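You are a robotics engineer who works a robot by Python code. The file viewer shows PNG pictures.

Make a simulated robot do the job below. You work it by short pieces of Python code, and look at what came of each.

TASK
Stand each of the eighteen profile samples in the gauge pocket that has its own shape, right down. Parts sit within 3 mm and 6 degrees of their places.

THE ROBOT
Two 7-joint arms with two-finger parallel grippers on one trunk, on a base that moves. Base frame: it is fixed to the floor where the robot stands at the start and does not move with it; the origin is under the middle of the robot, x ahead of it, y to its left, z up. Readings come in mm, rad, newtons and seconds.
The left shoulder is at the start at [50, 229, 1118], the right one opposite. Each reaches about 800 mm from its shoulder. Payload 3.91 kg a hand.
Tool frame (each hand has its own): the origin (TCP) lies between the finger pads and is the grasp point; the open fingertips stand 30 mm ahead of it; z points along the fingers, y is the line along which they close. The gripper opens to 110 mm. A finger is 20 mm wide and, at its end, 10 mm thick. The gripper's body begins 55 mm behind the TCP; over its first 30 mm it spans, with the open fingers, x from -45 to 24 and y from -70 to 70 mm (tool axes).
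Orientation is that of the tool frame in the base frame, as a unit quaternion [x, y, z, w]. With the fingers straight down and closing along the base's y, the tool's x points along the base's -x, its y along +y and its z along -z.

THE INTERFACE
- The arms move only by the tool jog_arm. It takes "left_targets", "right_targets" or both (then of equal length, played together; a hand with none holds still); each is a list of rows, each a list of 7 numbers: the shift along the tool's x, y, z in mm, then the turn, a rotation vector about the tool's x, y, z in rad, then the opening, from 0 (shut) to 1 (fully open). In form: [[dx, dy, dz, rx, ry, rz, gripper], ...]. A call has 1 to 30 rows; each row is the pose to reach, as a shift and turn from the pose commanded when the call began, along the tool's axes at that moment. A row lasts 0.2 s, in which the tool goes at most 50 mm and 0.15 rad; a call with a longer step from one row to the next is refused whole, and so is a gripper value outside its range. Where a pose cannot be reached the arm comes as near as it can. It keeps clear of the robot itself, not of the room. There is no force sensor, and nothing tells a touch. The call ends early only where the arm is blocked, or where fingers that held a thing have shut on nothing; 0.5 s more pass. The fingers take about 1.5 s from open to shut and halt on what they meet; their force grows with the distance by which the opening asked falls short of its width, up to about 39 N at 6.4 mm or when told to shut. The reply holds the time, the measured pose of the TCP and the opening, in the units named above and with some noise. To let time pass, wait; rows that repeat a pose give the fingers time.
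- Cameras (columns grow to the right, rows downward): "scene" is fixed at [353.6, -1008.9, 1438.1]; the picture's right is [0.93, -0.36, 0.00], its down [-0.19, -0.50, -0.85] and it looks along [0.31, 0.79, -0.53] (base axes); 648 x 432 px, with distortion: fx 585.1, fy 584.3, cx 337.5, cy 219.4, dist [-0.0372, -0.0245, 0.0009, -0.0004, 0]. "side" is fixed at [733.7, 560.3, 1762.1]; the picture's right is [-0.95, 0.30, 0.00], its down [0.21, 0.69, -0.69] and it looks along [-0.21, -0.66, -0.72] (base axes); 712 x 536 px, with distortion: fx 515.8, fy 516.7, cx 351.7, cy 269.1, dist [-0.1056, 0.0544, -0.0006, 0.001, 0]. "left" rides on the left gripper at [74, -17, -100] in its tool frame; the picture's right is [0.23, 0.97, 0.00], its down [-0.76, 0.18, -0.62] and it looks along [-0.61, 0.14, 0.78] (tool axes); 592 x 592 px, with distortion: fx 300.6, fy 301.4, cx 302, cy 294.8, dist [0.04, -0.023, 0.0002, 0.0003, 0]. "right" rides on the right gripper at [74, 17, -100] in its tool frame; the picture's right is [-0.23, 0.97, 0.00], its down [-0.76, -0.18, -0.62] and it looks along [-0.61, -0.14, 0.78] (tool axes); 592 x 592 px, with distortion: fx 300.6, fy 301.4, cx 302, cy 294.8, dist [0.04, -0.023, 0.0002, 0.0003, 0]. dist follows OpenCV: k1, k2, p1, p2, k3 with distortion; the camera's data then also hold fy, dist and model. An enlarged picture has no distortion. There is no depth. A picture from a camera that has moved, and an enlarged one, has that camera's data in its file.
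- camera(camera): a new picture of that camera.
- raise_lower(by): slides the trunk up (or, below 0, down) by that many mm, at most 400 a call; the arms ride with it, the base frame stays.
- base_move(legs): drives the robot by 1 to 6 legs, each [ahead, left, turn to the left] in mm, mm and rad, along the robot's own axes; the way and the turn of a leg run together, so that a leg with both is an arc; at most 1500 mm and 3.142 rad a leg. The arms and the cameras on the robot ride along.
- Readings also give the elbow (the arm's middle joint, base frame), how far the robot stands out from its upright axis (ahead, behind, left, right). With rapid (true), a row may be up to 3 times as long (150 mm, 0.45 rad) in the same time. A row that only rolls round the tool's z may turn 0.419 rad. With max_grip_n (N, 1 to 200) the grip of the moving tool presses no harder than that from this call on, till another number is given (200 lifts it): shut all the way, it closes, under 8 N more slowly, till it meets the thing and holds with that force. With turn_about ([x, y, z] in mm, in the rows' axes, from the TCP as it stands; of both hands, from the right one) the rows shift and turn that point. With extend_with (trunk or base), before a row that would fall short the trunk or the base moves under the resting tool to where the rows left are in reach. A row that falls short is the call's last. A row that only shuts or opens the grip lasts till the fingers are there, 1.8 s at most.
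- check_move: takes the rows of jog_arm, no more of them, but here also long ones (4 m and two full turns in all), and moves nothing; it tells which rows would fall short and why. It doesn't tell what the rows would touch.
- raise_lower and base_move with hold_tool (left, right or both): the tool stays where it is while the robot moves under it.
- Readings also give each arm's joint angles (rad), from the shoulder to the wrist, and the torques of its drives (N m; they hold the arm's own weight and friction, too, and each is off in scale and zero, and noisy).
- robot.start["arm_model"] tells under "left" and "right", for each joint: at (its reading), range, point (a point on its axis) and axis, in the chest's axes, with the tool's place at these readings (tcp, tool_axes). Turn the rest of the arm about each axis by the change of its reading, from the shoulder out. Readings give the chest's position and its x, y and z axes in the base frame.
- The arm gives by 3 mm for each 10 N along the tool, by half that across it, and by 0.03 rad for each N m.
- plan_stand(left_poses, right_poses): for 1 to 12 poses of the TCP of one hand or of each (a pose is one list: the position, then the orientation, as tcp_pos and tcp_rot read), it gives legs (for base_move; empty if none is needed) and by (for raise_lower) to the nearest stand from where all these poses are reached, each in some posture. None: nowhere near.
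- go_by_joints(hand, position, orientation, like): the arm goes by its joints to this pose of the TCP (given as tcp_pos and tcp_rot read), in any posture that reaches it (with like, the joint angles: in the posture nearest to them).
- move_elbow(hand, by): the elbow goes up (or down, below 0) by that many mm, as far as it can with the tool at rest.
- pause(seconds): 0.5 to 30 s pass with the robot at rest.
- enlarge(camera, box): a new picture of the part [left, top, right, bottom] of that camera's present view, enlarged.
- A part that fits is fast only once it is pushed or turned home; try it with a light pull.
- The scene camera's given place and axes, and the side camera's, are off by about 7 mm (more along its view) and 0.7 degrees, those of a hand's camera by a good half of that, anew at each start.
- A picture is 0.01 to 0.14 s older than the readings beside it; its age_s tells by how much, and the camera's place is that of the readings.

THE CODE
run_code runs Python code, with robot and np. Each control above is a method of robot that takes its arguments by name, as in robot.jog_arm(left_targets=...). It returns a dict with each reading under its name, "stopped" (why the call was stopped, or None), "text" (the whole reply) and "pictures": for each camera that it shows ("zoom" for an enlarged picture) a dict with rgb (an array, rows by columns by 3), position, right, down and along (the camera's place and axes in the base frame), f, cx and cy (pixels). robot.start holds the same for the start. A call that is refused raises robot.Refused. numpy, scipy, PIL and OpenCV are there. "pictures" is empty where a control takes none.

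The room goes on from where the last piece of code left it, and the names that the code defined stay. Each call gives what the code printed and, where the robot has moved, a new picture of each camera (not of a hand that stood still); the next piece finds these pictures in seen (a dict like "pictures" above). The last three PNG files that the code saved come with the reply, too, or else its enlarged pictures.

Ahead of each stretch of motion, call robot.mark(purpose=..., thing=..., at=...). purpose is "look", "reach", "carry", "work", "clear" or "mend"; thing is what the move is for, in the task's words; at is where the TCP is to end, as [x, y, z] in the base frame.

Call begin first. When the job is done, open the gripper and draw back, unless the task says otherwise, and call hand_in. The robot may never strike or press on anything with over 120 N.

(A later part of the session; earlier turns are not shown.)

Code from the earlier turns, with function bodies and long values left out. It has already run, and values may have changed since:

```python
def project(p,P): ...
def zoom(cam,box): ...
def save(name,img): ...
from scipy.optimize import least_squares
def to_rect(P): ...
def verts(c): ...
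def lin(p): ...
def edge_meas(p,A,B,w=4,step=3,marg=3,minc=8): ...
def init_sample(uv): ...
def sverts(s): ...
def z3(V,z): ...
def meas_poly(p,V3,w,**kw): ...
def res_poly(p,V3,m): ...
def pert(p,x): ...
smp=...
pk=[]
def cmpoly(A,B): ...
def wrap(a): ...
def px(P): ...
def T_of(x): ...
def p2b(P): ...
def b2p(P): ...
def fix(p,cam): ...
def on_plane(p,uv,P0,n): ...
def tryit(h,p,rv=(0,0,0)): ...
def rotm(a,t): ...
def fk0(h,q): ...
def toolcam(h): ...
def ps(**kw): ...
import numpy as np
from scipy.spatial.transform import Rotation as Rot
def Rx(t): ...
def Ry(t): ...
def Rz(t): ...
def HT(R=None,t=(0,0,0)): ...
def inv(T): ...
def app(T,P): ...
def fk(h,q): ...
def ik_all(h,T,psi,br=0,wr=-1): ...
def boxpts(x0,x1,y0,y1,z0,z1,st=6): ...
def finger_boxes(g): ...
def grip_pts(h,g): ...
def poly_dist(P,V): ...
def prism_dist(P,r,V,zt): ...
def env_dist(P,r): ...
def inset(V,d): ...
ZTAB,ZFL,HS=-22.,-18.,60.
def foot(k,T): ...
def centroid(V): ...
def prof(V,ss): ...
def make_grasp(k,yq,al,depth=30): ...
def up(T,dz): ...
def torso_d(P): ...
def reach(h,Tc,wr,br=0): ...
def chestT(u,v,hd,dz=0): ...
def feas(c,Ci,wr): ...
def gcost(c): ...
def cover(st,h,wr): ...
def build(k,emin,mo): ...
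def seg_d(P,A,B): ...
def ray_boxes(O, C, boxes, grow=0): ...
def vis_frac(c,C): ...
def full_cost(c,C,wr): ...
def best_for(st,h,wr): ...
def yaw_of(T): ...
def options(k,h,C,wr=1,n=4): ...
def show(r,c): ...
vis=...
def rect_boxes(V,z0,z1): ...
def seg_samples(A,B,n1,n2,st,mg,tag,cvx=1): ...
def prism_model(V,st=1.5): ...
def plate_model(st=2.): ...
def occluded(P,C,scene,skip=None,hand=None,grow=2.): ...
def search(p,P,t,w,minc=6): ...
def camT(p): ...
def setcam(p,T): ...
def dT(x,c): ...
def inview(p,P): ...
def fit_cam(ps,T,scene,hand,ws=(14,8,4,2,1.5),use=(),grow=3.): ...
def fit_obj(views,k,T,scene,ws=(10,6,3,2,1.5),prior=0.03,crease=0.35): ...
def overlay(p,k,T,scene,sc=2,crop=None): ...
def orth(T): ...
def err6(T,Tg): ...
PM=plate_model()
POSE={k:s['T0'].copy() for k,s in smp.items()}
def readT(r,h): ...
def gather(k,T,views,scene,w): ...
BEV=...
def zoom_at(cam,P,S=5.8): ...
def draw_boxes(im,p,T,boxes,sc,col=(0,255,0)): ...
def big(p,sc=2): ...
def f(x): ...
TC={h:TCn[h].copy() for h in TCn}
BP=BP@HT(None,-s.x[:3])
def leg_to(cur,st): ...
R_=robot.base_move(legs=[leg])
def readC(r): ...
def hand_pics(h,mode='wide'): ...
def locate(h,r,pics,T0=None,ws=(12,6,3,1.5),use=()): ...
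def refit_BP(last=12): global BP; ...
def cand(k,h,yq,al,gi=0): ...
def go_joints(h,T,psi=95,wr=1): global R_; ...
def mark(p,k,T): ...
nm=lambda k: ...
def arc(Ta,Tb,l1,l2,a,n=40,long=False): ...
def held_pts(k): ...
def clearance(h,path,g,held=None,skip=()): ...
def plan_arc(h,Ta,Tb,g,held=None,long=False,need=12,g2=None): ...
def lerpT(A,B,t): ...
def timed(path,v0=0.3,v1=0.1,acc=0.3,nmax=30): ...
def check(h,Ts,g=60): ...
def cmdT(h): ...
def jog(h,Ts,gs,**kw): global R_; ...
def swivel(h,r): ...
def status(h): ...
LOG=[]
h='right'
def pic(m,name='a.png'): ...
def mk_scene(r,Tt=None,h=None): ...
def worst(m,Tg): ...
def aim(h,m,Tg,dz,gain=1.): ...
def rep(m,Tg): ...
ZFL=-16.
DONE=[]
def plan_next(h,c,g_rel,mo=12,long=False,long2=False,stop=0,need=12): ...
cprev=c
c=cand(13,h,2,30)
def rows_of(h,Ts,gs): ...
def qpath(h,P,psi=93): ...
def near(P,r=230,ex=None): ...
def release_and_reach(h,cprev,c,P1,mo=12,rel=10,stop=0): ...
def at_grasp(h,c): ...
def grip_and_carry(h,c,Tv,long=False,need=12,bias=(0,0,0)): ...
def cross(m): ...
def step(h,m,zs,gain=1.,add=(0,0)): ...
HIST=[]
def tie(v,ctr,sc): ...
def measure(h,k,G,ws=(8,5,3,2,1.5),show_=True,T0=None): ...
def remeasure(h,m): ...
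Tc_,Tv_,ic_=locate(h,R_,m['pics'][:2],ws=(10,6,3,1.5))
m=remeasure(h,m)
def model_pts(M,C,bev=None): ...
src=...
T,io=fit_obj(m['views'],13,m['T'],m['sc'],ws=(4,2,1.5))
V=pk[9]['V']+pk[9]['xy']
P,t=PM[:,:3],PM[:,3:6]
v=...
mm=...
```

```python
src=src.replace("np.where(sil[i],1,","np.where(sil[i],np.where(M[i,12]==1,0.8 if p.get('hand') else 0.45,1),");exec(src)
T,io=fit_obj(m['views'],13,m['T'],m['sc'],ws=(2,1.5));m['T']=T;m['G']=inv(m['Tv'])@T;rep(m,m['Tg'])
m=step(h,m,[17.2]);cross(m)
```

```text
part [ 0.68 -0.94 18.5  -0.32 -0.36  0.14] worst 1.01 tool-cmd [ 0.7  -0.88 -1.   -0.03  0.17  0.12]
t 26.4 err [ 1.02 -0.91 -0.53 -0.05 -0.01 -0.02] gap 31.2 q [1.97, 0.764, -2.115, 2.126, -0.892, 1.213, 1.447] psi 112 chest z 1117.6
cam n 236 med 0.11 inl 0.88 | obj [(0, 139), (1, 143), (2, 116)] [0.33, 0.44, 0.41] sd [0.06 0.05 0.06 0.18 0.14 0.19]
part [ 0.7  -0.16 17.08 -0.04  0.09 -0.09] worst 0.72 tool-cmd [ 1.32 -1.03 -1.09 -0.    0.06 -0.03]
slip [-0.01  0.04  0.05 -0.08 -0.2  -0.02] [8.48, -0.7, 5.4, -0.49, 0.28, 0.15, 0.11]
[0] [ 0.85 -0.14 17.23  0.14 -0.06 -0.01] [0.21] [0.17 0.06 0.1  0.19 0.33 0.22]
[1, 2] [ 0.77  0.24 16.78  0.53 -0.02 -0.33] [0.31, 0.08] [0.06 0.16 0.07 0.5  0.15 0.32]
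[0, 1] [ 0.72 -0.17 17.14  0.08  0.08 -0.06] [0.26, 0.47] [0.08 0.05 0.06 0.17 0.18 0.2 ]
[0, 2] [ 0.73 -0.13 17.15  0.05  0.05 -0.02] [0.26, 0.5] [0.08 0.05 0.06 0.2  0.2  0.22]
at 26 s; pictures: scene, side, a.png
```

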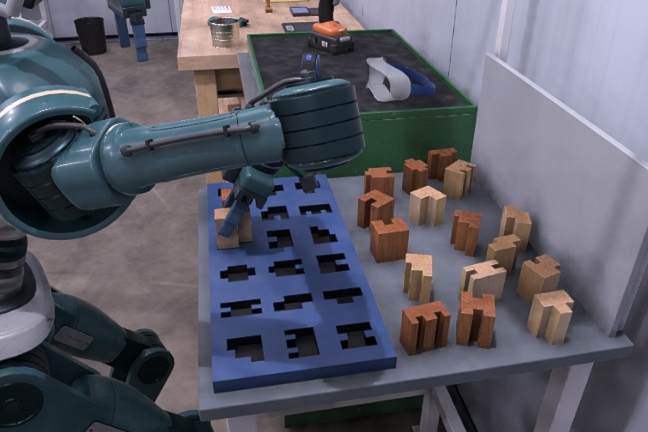

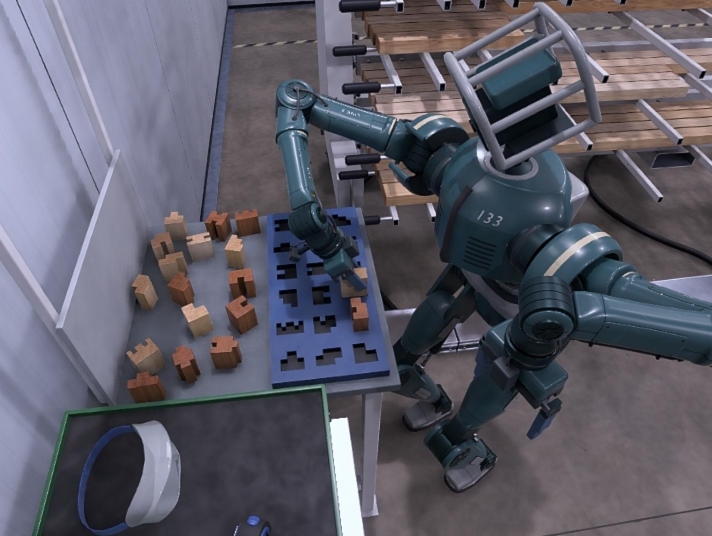

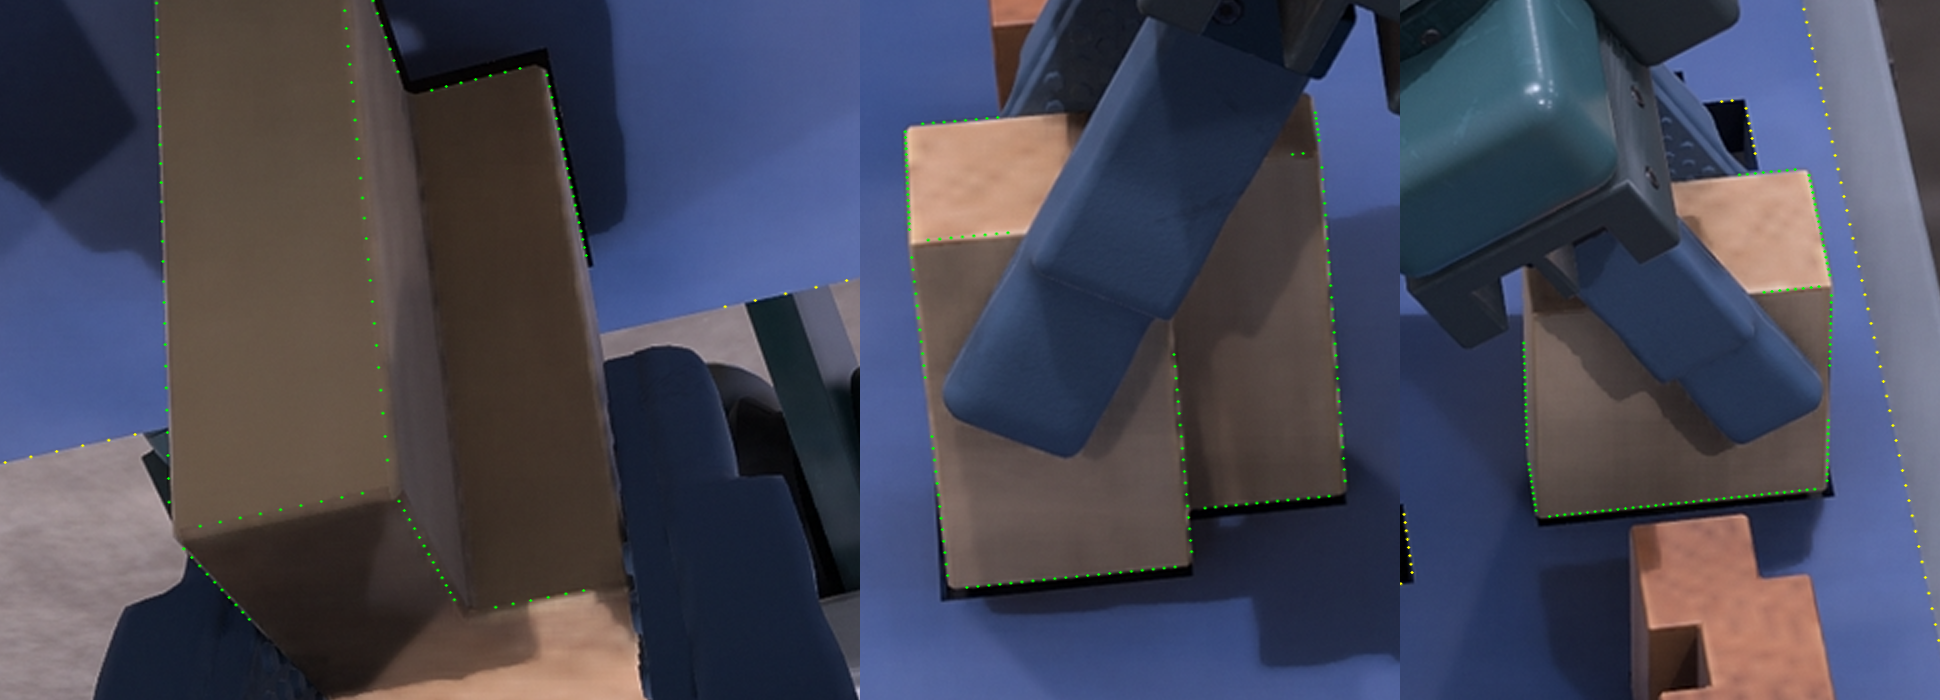

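```python
def jac(h,q,C):
    T0=C@fk(h,q)[0];J=np.zeros((6,7))
    for i in range(7):
        d=np.zeros(7);d[i]=1e-5;e=err6(C@fk(h,q+d)[0],T0);J[:,i]=np.r_[e[:3],np.radians(e[3:])]/1e-5
    return J
def e6(A,B): e=err6(A,B);return np.r_[e[:3],np.radians(e[3:])]
for (h0,T0,r0),(h1,T1,r1) in zip(LOG,LOG[1:]):
    d=e6(T1,T0)
    if 0.1<np.linalg.norm(d[:3])<8:
        q=np.array(r0[h+'_joint angles']);J=jac(h,q,inv(BP)@readC(r0));Ji=np.linalg.pinv(J)
        print('down',(Ji@[0,0,-1,0,0,0]*1000).round(2));print(' cmd',(Ji@d*1000).round(1));print(' act',((r1[h+'_joint angles']-q)*1000).round(1),r0[h+'_joint torques'],r1[h+'_joint torques'])
print((J[:3]/1000).round(2))
```

```text
down [-1.76 -0.04 -1.81  0.07 -2.74 -1.38  0.11]
 cmd [-4.6 -2.7 -4.6 -0.6 -7.  -3.6  1.5]
 act [-4. -3. -4.  0. -7. -4.  3.] [8.83, 0.02, 6.18, -0.62, 0.07, -0.02, 0.1] [8.49, 0.1, 5.52, -0.48, -0.05, -0.1, 0.0]
down [-1.76 -0.05 -1.82  0.05 -2.74 -1.37  0.1 ]
 cmd [ -8.8   0.6  -7.9  -1.8 -11.4  -6.8  -4.5]
 act [ -8.   0.  -7.   0. -11.  -5.   0.] [8.49, 0.1, 5.52, -0.48, -0.05, -0.1, 0.0] [8.36, 0.62, 5.78, -0.68, -0.04, -0.05, 0.0]
down [-2.   -0.56 -1.31 -0.25 -2.1  -2.   -0.38]
 cmd [-6.3  2.1  0.2 -1.7  1.5 -5.2 -4.9]
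 act [-6.  3.  0. -2.  0. -5. -2.] [8.19, -0.53, 5.2, -0.87, 0.24, 0.03, 0.08] [8.48, -0.7, 5.4, -0.49, 0.28, 0.15, 0.11]
[[ 0.17  0.14  0.02 -0.35 -0.15 -0.02  0.  ]
 [ 0.07 -0.1   0.22 -0.13  0.02 -0.19  0.  ]
 [ 0.24  0.04  0.23 -0.01  0.09  0.01  0.  ]]
at 26 s; pictures: none, as the robot has not moved
```

```python
def aim(h,m,Tg,dz,gain=1.):
    T=m['T'];e=err6(T,Tg);r=e[3:].copy()
    r[:2]=np.where(abs(r[:2])>0.45,r[:2],0);r[2]=r[2] if abs(r[2])>0.15 else 0
    Tt=HT(Rot.from_rotvec(-np.radians(r)*min(gain,1)).as_matrix()@T[:3,:3],[*(T[:2,3]-gain*e[:2]),Tg[2,3]+dz]);return orth(Tt@inv(T)@m['cmd'])
m=step(h,m,[16.7,14])
```

```text
t 27.0 err [ 1.28 -0.33  0.05 -0.13 -0.02  0.12] gap 31.2 q [1.965, 0.763, -2.119, 2.126, -0.901, 1.208, 1.445] psi 112 chest z 1117.6
cam n 241 med 0.11 inl 0.88 | obj [(0, 91), (1, 93), (2, 71)] [0.39, 0.25, 0.24] sd [0.06 0.11 0.06 0.27 0.14 0.28]
part [ 0.57  0.08 14.18  0.46 -0.3  -0.44] worst 0.70 tool-cmd [ 1.77 -1.34 -1.09 -0.09  0.03  0.06]
slip [-0.01 -0.48 -0.2   0.73  0.36  0.08] [8.03, -0.68, 5.45, -0.91, 0.28, -0.01, 0.02]
at 27 s; pictures: scene, right, side, a.png
```

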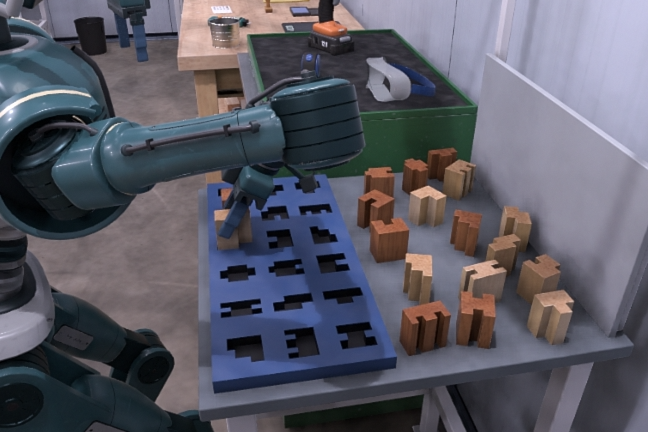

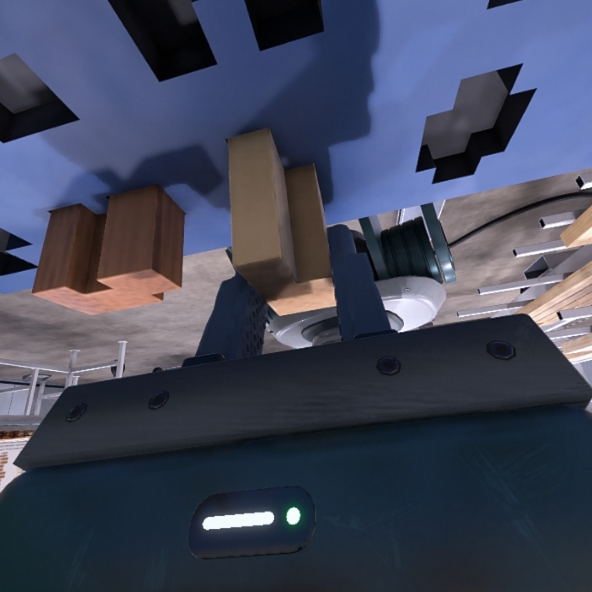

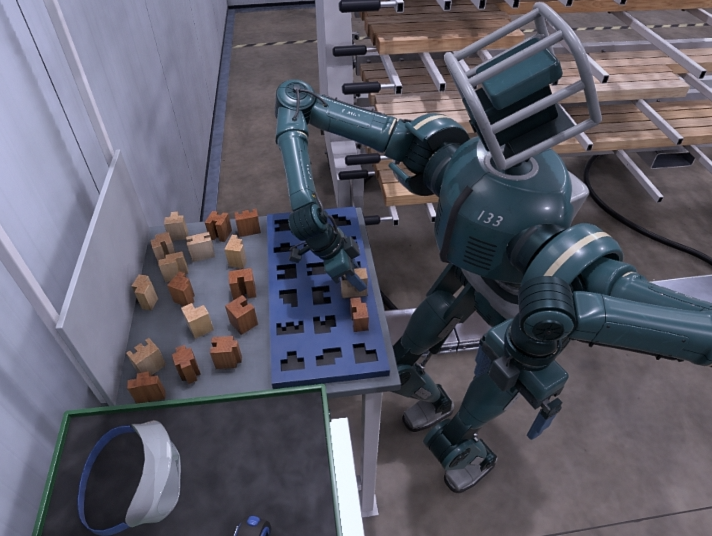

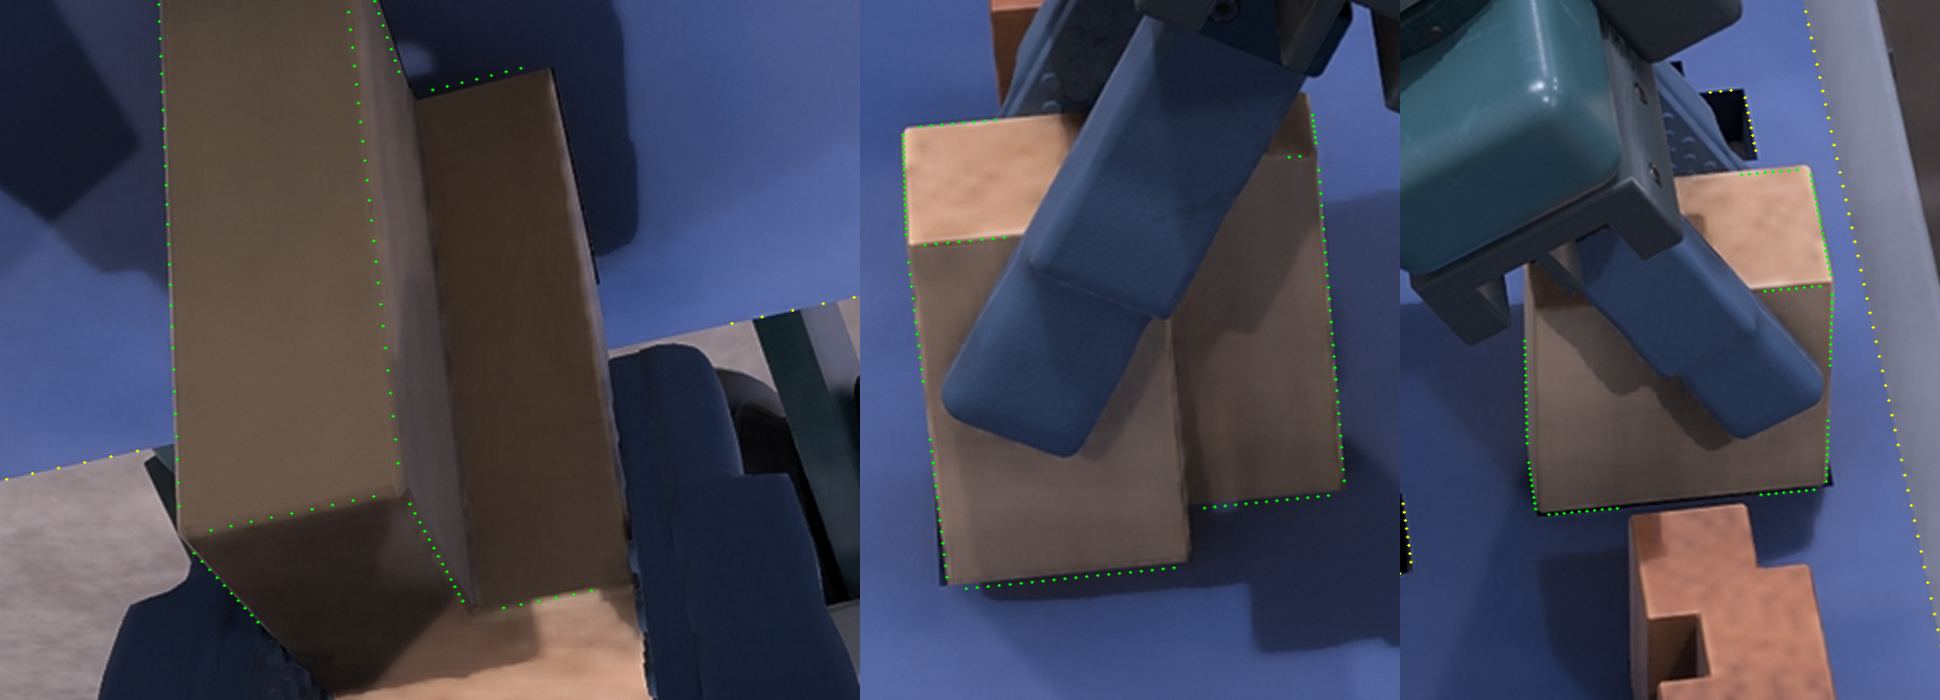

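```python
def track(h,m):
    """tool pose from the hand camera; the part keeps its measured seat in the hand"""
    k=m['k'];Tt=inv(BP)@readT(R_,h);POSE[k]=Tt@m['G'];pics=hand_pics(h);Tc,Tv,ic=locate(h,R_,pics,ws=(8,5,3,1.5))
    n=dict(m,T=Tv@m['G'],Tv=Tv,Tc=Tc,ic=ic,cmd=cmdT(h),pics=pics);POSE[k]=n['T'];print('cam n',ic['n'],'med %.2f inl %.2f'%(ic['med'],ic['inl']),end=' ');rep(n,m['Tg'])
    HIST.append((h,n['cmd'],n['Tv'],n['T'],{a:b for a,b in R_.items() if a!='pictures'}));return n
def seat(h,m):
    jog(h,[aim(h,m,m['Tg'],z,0.7) for z in(9.5,3.5,0.3,-1.0)],0);print('t',R_['t'],R_[h+'_joint torques']);return track(h,m)
m['G']=inv(HIST[1][2])@HIST[1][3];m['T']=m['Tv']@m['G'];rep(m,m['Tg'])
m=seat(h,m)
# data of the small steps: (posture, chest, [(commanded step, change of tool-minus-command)])
def dd(a,b): d=np.array(b)-a;return np.r_[d[:3],np.radians(d[3:])]
sm=[i for i in range(1,len(LOG)) if 0.1<np.linalg.norm(e6(LOG[i][1],LOG[i-1][1])[:3])<8]
E1=[[.58,.03,.07,-.01,-.09,.03],[.14,-.15,.3,.03,-.1,-.05],[-.33,-.1,.89,.03,-.17,-.18]];E2=[[.7,-.88,-1,-.03,.17,.12],[1.32,-1.03,-1.09,0,.06,-.03],[1.77,-1.34,-1.09,-.09,.03,.06]]
FD=[]
for ii,E in((sm[:2],E1),(sm[2:4],E2)):
    r=LOG[ii[0]][2];J=jac(h,np.array(r[h+'_joint angles']),inv(BP)@readC(r));FD.append((J,[(e6(LOG[i][1],LOG[i-1][1]),dd(E[j],E[j+1])) for j,i in enumerate(ii)]))
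DEL=np.array([.8,.8,.8,.9,1.3,1.3,2.2])*1e-3
for J,st in FD:
    Ji=np.linalg.pinv(J);s=np.clip(Ji@[0,0,-22,0,0,0],-DEL,DEL)
    for d,o in st:
        s2=np.clip(s+Ji@d,-DEL,DEL);p=-J@(s2-s);s=s2;print('pred',np.r_[p[:3],np.degrees(p[3:])].round(2),'obs',np.r_[o[:3],np.degrees(o[3:])].round(2),'joint lag',(-Ji@o*1e3).round(1),'cmd',(Ji@d*1e3).round(1))
```

```text
part [ 0.48 -0.4  14.01 -0.13  0.06 -0.  ] worst 0.48 tool-cmd [ 1.77 -1.34 -1.09 -0.09  0.03  0.06]
t 28.0 [7.55, -0.17, 5.24, -1.02, 0.23, -0.01, -0.04]
cam n 241 med 0.11 inl 0.88 part [-0.46  0.38  0.2  -0.16  0.02  0.03] worst 0.47 tool-cmd [ 1.13 -0.81  0.11 -0.13 -0.01  0.09]
pred [-0.18 -0.08 -0.01 -0.    0.    0.04] obs [-0.44 -0.18  0.23  0.04 -0.01 -0.08] joint lag [-0.4 -0.4 -0.5 -2.  -0.1  0.2 -3.1] cmd [-4.6 -2.8 -4.6 -0.6 -7.  -3.6  1.5]
pred [-0.47 -0.04 -0.01 -0.    0.   -0.15] obs [-0.47  0.05  0.59  0.   -0.07 -0.13] joint lag [-1.4  1.1 -0.8 -1.4 -0.7 -1.  -4.8] cmd [ -8.8   0.6  -7.9  -1.8 -11.4  -6.8  -4.5]
pred [ 0.02  0.09 -0.24 -0.04 -0.09  0.11] obs [ 0.62 -0.15 -0.09  0.03 -0.11 -0.15] joint lag [-0.9 -1.6  0.9 -0.1  1.7  1.  -1.2] cmd [-6.3  2.1  0.2 -1.7  1.6 -5.2 -5. ]
pred [ 0.37  0.06  0.25  0.07  0.07 -0.13] obs [ 0.45 -0.31  0.   -0.09 -0.03  0.09] joint lag [-0.3  0.4  0.4  1.4  0.1 -2.5  1.5] cmd [-6.  -2.5 -3.8  1.1 -6.6 -7.7  0.8]
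at 28 s; pictures: scene, right, side, 179_zoom.png, 180_zoom.png
```

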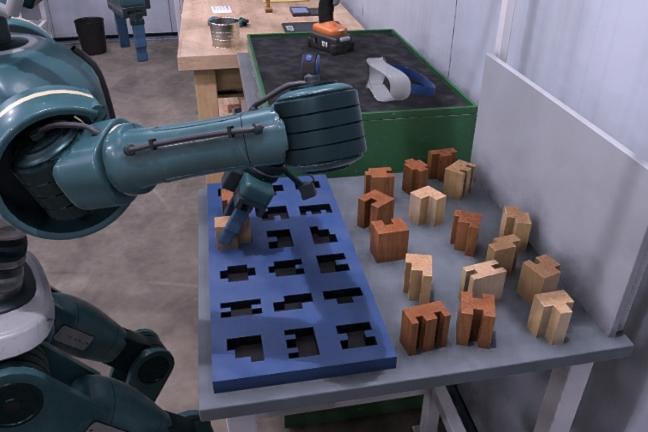

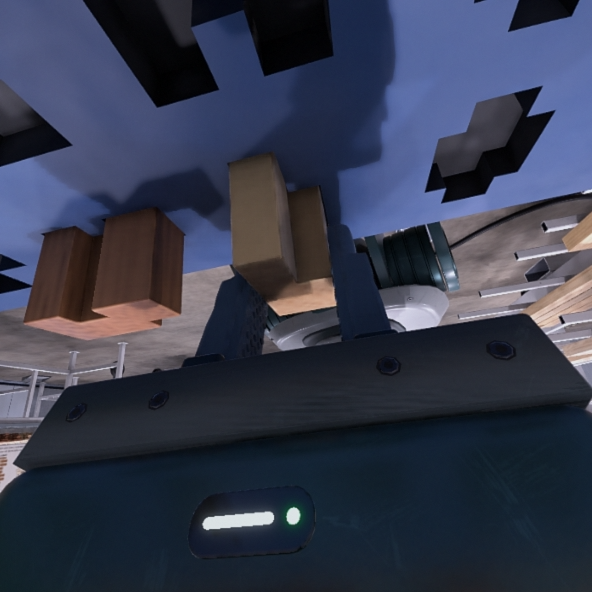

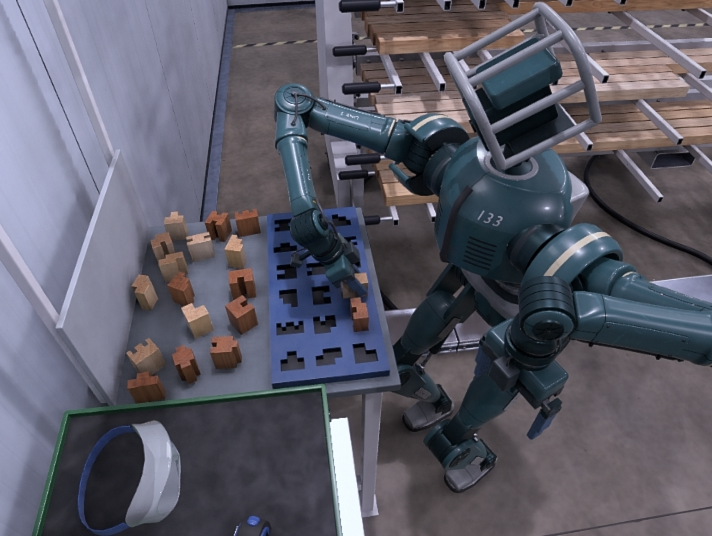

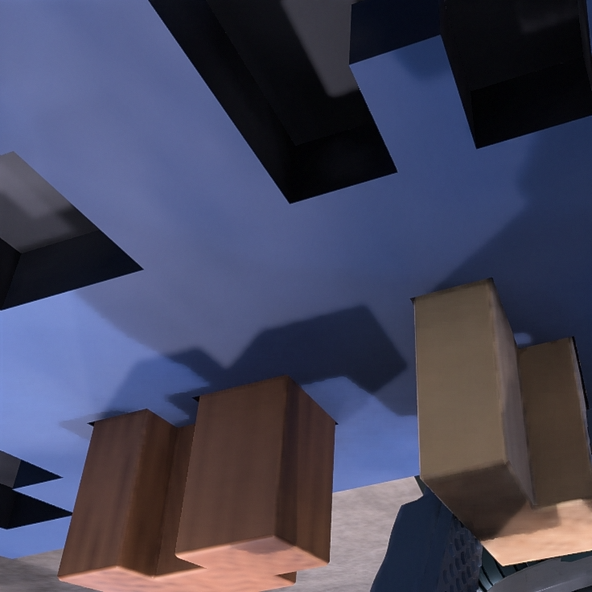

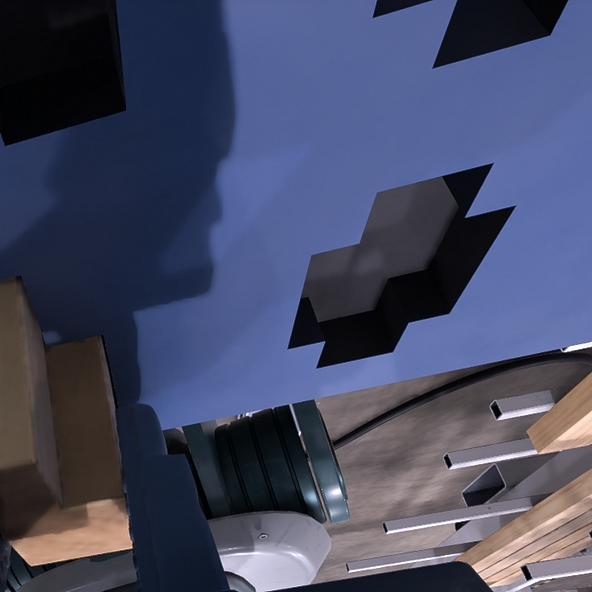

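```python
def nxt(h,cn,mo=12,rel=10,long=False,long2=False,stop=0):
    global c,cprev
    k=c['k']
    if k not in DONE: DONE.append(k)
    refit_BP(16)
    P1,ok=plan_next(h,cn,c['w']+rel,mo,long,long2)
    if not ok: raise RuntimeError('not in reach')
    cprev,c=c,cn
    return release_and_reach(h,cprev,c,P1,mo,rel,stop)
def good_grasp(Tv,info):
    e=err6(Tv,c['Tp']);assert abs(e[:3]).max()<2.6 and abs(e[3:]).max()<1.2 and info['inl']>0.5,e
Tv,info=nxt(h,cand(12,h,2,-10));good_grasp(Tv,info)
m=grip_and_carry(h,c,Tv);cross(m)
```

```text
arcs (48, 42, np.float64(13.4)) (54, 20, np.float64(13.0)) rows 13 13 clear [11.2 22.5] [28.5 12.5]
every row is in reach
t 31.5 err [-1.32 -0.19 -1.48 -0.14  0.12 -0.06] gap 60.1 q [1.747, 0.44, -2.047, 0.977, -1.281, 1.182, 0.424] psi 115 chest z 1117.6
cam n 315 med 0.25 inl 0.84 [0.18 0.1  0.04 0.06 0.13 0.02] tool-grasp [ 0.35 -1.05 -0.8  -0.32  0.12 -0.01] tool-read [ 1.67 -0.86  0.68 -0.18 -0.    0.05]
t 35.7 err [ 0.85 -1.04  0.33  0.13  0.1   0.21] gap 46.9 q [2.11, 0.063, -2.04, 1.915, -1.307, 1.105, 2.066] psi 129 chest z 1118.0
cam n 265 med 0.17 inl 0.99 | obj [(0, 150), (1, 114), (2, 134)] [0.31, 0.41, 0.19] sd [0.04 0.07 0.12 0.18 0.11 0.12]
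part [ 0.63 -0.51 19.06  0.11  0.51 -0.01] worst 0.64 tool-cmd [ 0.83 -0.75  0.06  0.01  0.2   0.1 ]
G [-0.08 -0.24  0.52  0.08 -0.32  0.13]
[0] [ 0.65 -0.52 18.82  0.06  0.36 -0.03] [0.13] [0.06 0.07 0.22 0.19 0.18 0.16]
[1, 2] [ 0.62 -0.08 19.48  0.63  0.55 -0.05] [0.37, 0.11] [0.06 0.19 0.1  0.75 0.14 0.2 ]
[0, 1] [ 0.68 -0.52 19.11  0.1   0.47  0.  ] [0.22, 0.42] [0.05 0.08 0.14 0.19 0.12 0.13]
[0, 2] [ 0.64 -0.54 18.92  0.05  0.37  0.03] [0.2, 0.21] [0.05 0.07 0.14 0.19 0.15 0.13]
at 36 s; pictures: scene, right, side, a.png
```

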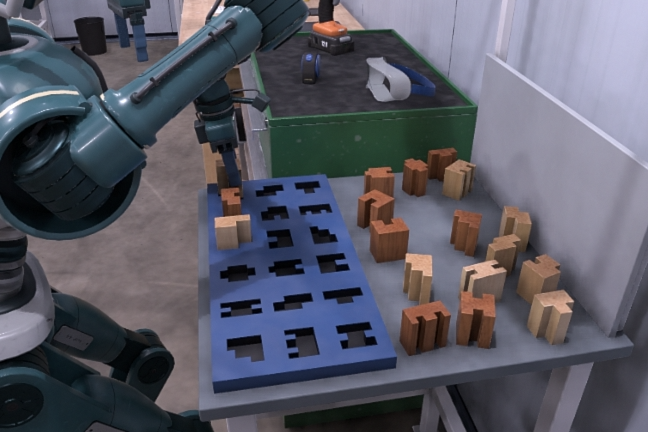

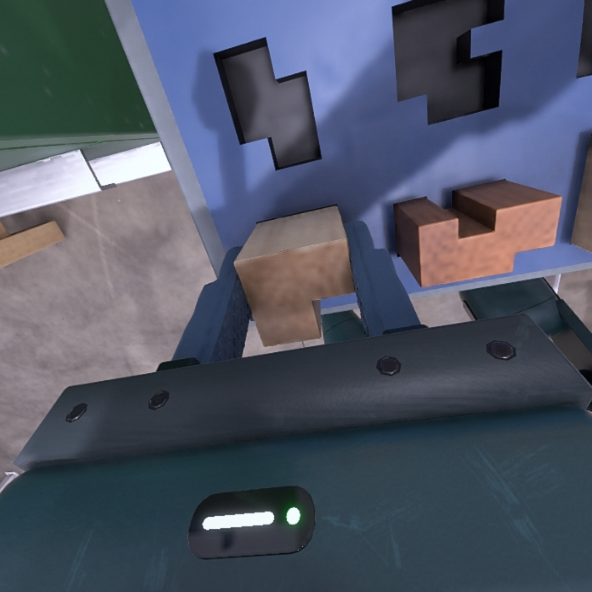

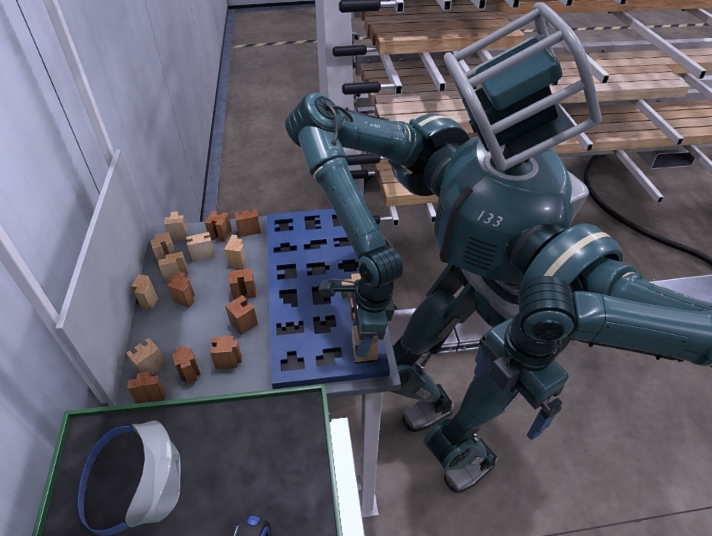

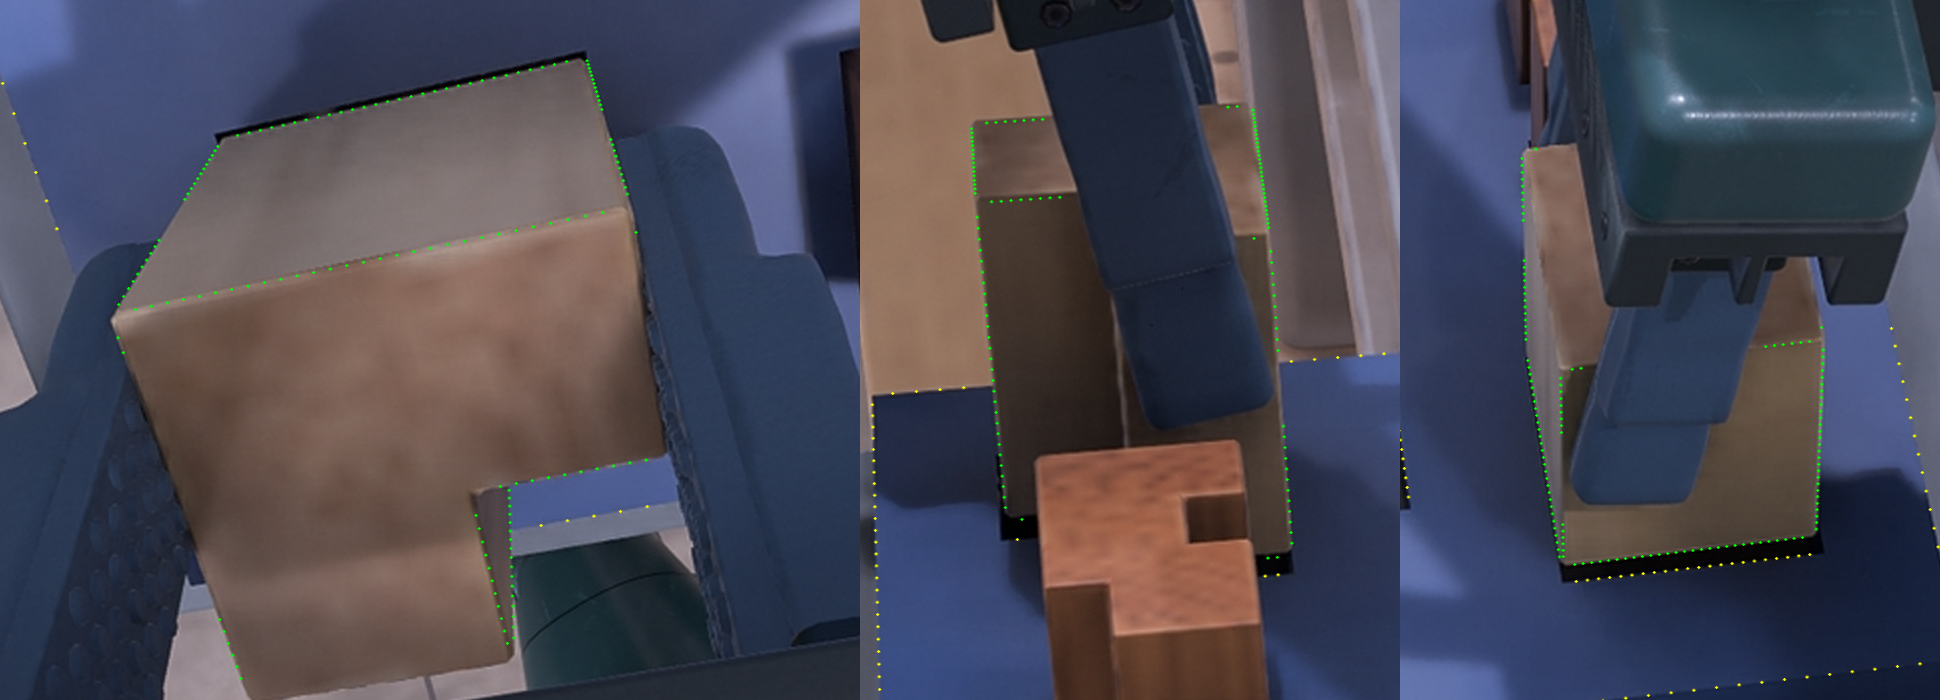

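```python
def aim(h,m,Tg,dz,gain=1.):
    T=m['T'];e=err6(T,Tg);r=e[3:].copy()
    r[:2]=np.where(abs(r[:2])>0.6,r[:2],0);r[2]=r[2] if abs(r[2])>0.15 else 0
    Tt=HT(Rot.from_rotvec(-np.radians(r)*min(gain,1)).as_matrix()@T[:3,:3],[*(T[:2,3]-gain*e[:2]),Tg[2,3]+dz]);return orth(Tt@inv(T)@m['cmd'])
def lag_comp(h,m,zs):
    J=jac(h,np.array(R_[h+'_joint angles']),inv(BP)@readC(R_));Ji=np.linalg.pinv(J);s0=m.get('s',np.clip(Ji@[0,0,-22,0,0,0],-DEL,DEL));lev=m['T'][:3,3]-m['Tv'][:3,3]
    def sim(a):
        s=s0;Tp=m['cmd']
        for z in zs:
            T=aim(h,m,m['Tg'],z);T[:2,3]+=a;s=np.clip(s+Ji@e6(T,Tp),-DEL,DEL);Tp=T
        p=-J@(s-s0);return a+(p[:3]+np.cross(p[3:],lev))[:2],s
    a=np.zeros(2)
    for _ in range(25): a=a-0.7*sim(a)[0]
    a=np.clip(a*0.8,-0.7,0.7);return a,sim(a)[1]
def enter(h,m,zs=(17.,14.)):
    a,s=lag_comp(h,m,[max(z,16) for z in zs]);Ts=[aim(h,m,m['Tg'],z) for z in zs]
    for T in Ts: T[:2,3]+=a
    tq=R_[h+'_joint torques'];jog(h,Ts,0);print('t',R_['t'],'comp',a.round(2),'dtorque',(np.array(R_[h+'_joint torques'])-tq).round(1));n=track(h,m);n['s']=s;return n
def insert(h,m):
    assert m['ic']['inl']>0.7 and worst(m,m['Tg'])<3 and m['io']['sd'][:2].max()<0.2,'check the measurement'
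    m=enter(h,m)
    if m['T'][2,3]<-1.1 and worst(m,m['Tg'])<0.9:
        m=seat(h,m);print('SEATED' if m['T'][2,3]<ZFL+0.8 else 'NOT DOWN')
    else: print('NOT ENTERED')
    return m
m=insert(h,m)
```

```text
t 36.5 comp [0.41 0.38] dtorque [ 0.3  0.2  0.3 -0.1  0.1  0.1 -0. ]
cam n 249 med 0.17 inl 0.98 part [ 0.59  0.03 13.71  0.13  0.55  0.03] worst 0.60 tool-cmd [ 1.05 -1.11 -0.23  0.02  0.23  0.15]
t 37.5 [8.38, 2.29, 3.92, -1.85, -0.09, -0.18, 0.11]
cam n 230 med 0.15 inl 0.93 part [0.51 0.53 0.11 0.04 0.49 0.03] worst 0.54 tool-cmd [ 1.32 -0.5   0.89 -0.06  0.18  0.15]
SEATED
at 38 s; pictures: scene, right, side, 198_zoom.png, 200_zoom.png, 201_zoom.png
```

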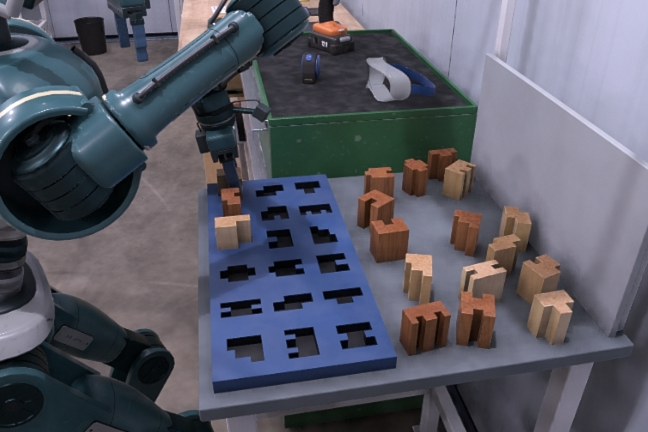

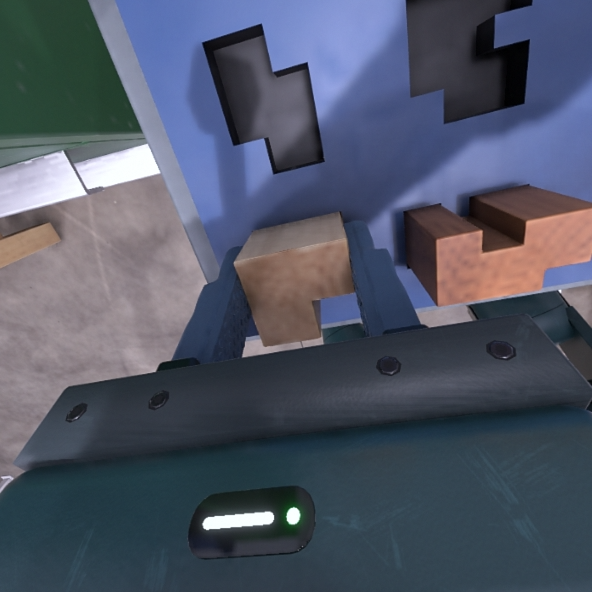

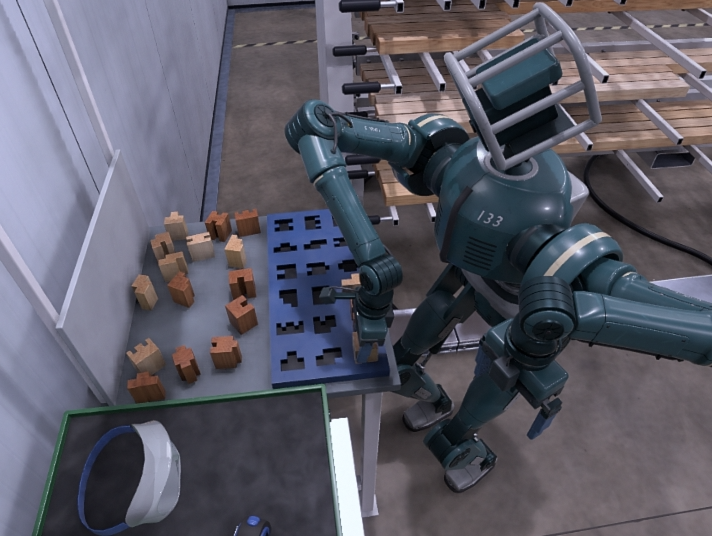

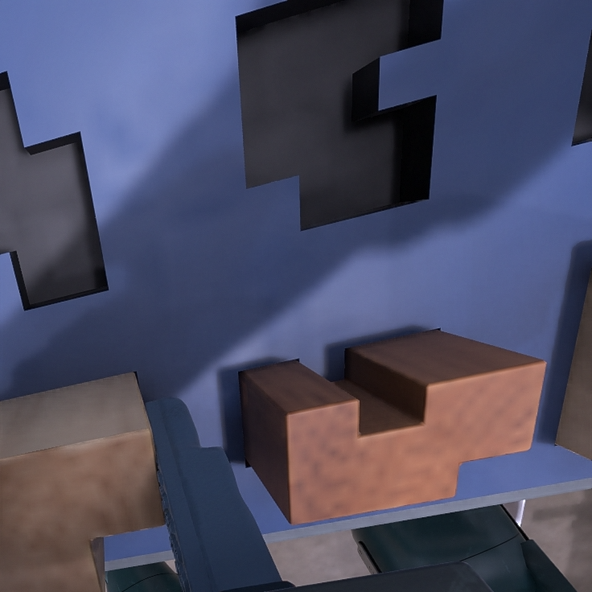

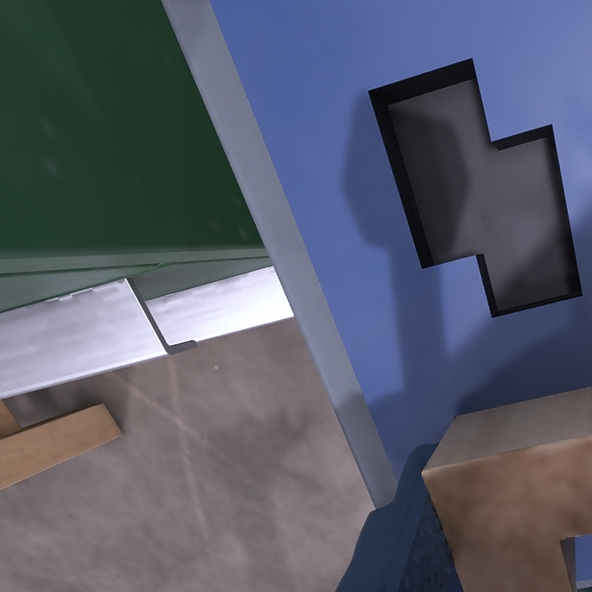

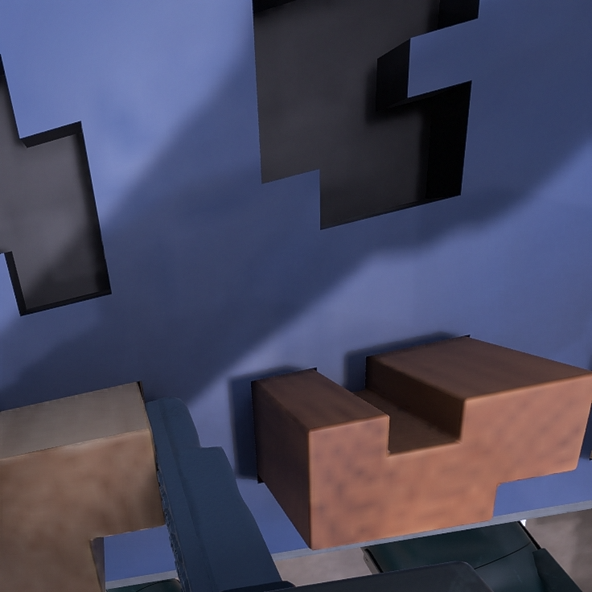

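```python
def nxt(h,cn,mo=12,rel=10,long=False,long2=False,stop=0):
    global c,cprev
    k=c['k']
    if k not in DONE: DONE.append(k)
    P1,ok=plan_next(h,cn,c['w']+rel,mo,long,long2)
    if not ok: raise RuntimeError('not in reach')
    cprev,c=c,cn
    return release_and_reach(h,cprev,c,P1,mo,rel,stop)
def enter(h,m,zs=(17.,14.)):
    am,s=lag_comp(h,m,[max(z,16) for z in zs]);Ts=[aim(h,m,m['Tg'],z) for z in zs]
    a=np.clip(-0.55*err6(m['T'],m['Tg'])[:2],-0.35,0.35)
    for T in Ts: T[:2,3]+=a
    tq=R_[h+'_joint torques'];jog(h,Ts,0);print('t',R_['t'],'comp',a.round(2),'(model',am.round(2),') dtorque',(np.array(R_[h+'_joint torques'])-tq).round(1));n=track(h,m);n['s']=s;return n
BIAS={'right':np.array([0.6,-0.55,0]),'left':np.zeros(3)}
Tv,info=nxt(h,cand(1,h,2,-20));good_grasp(Tv,info)
m=grip_and_carry(h,c,Tv,bias=BIAS[h]);cross(m)
```

```text
arcs (42, 48, np.float64(12.7)) (60, 26, np.float64(13.9)) rows 18 16 clear [13.4 10.2] [15.8 12. ]
every row is in reach
t 42.1 err [ 0.5   0.46 -0.91 -0.12  0.14  0.11] gap 58.2 q [1.773, 1.004, -2.086, 0.942, -1.367, 1.026, 0.26] psi 110 chest z 1118.4
cam n 269 med 0.17 inl 0.83 [0.26 0.14 0.12 0.1  0.18 0.06] tool-grasp [ 0.65 -0.09 -0.1  -0.01  0.07 -0.12] tool-read [ 0.14 -0.55  0.81  0.1  -0.07 -0.23]
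t 46.8 err [-0.24 -1.74 -0.01  0.08 -0.18  0.21] gap 45.3 q [1.943, 0.206, -2.03, 1.672, -1.588, 1.246, 1.826] psi 120 chest z 1118.3
cam n 232 med 0.09 inl 1.00 | obj [(0, 163), (1, 214), (2, 97)] [0.24, 0.33, 0.18] sd [0.04 0.13 0.07 0.28 0.1  0.14]
part [-0.11 -1.25 19.53  0.46 -0.46  0.35] worst 1.39 tool-cmd [ 0.29 -2.35  0.22  0.08 -0.19  0.17]
G [-0.06 -0.46  0.2   0.43  0.27 -0.03]
[0] [-0.08 -1.6  19.74  0.15 -0.36  0.29] [0.11] [0.05 0.1  0.19 0.22 0.15 0.18]
[1, 2] [-0.15 -1.2  19.59  0.42 -0.43  0.4 ] [0.27, 0.18] [0.07 0.16 0.08 0.44 0.15 0.2 ]
[0, 1] [-0.1  -1.33 19.59  0.41 -0.45  0.34] [0.2, 0.34] [0.04 0.17 0.08 0.35 0.11 0.16]
[0, 2] [-0.09 -1.55 19.39  0.1  -0.46  0.23] [0.21, 0.27] [0.05 0.09 0.11 0.22 0.12 0.16]
at 47 s; pictures: scene, right, side, a.png
```

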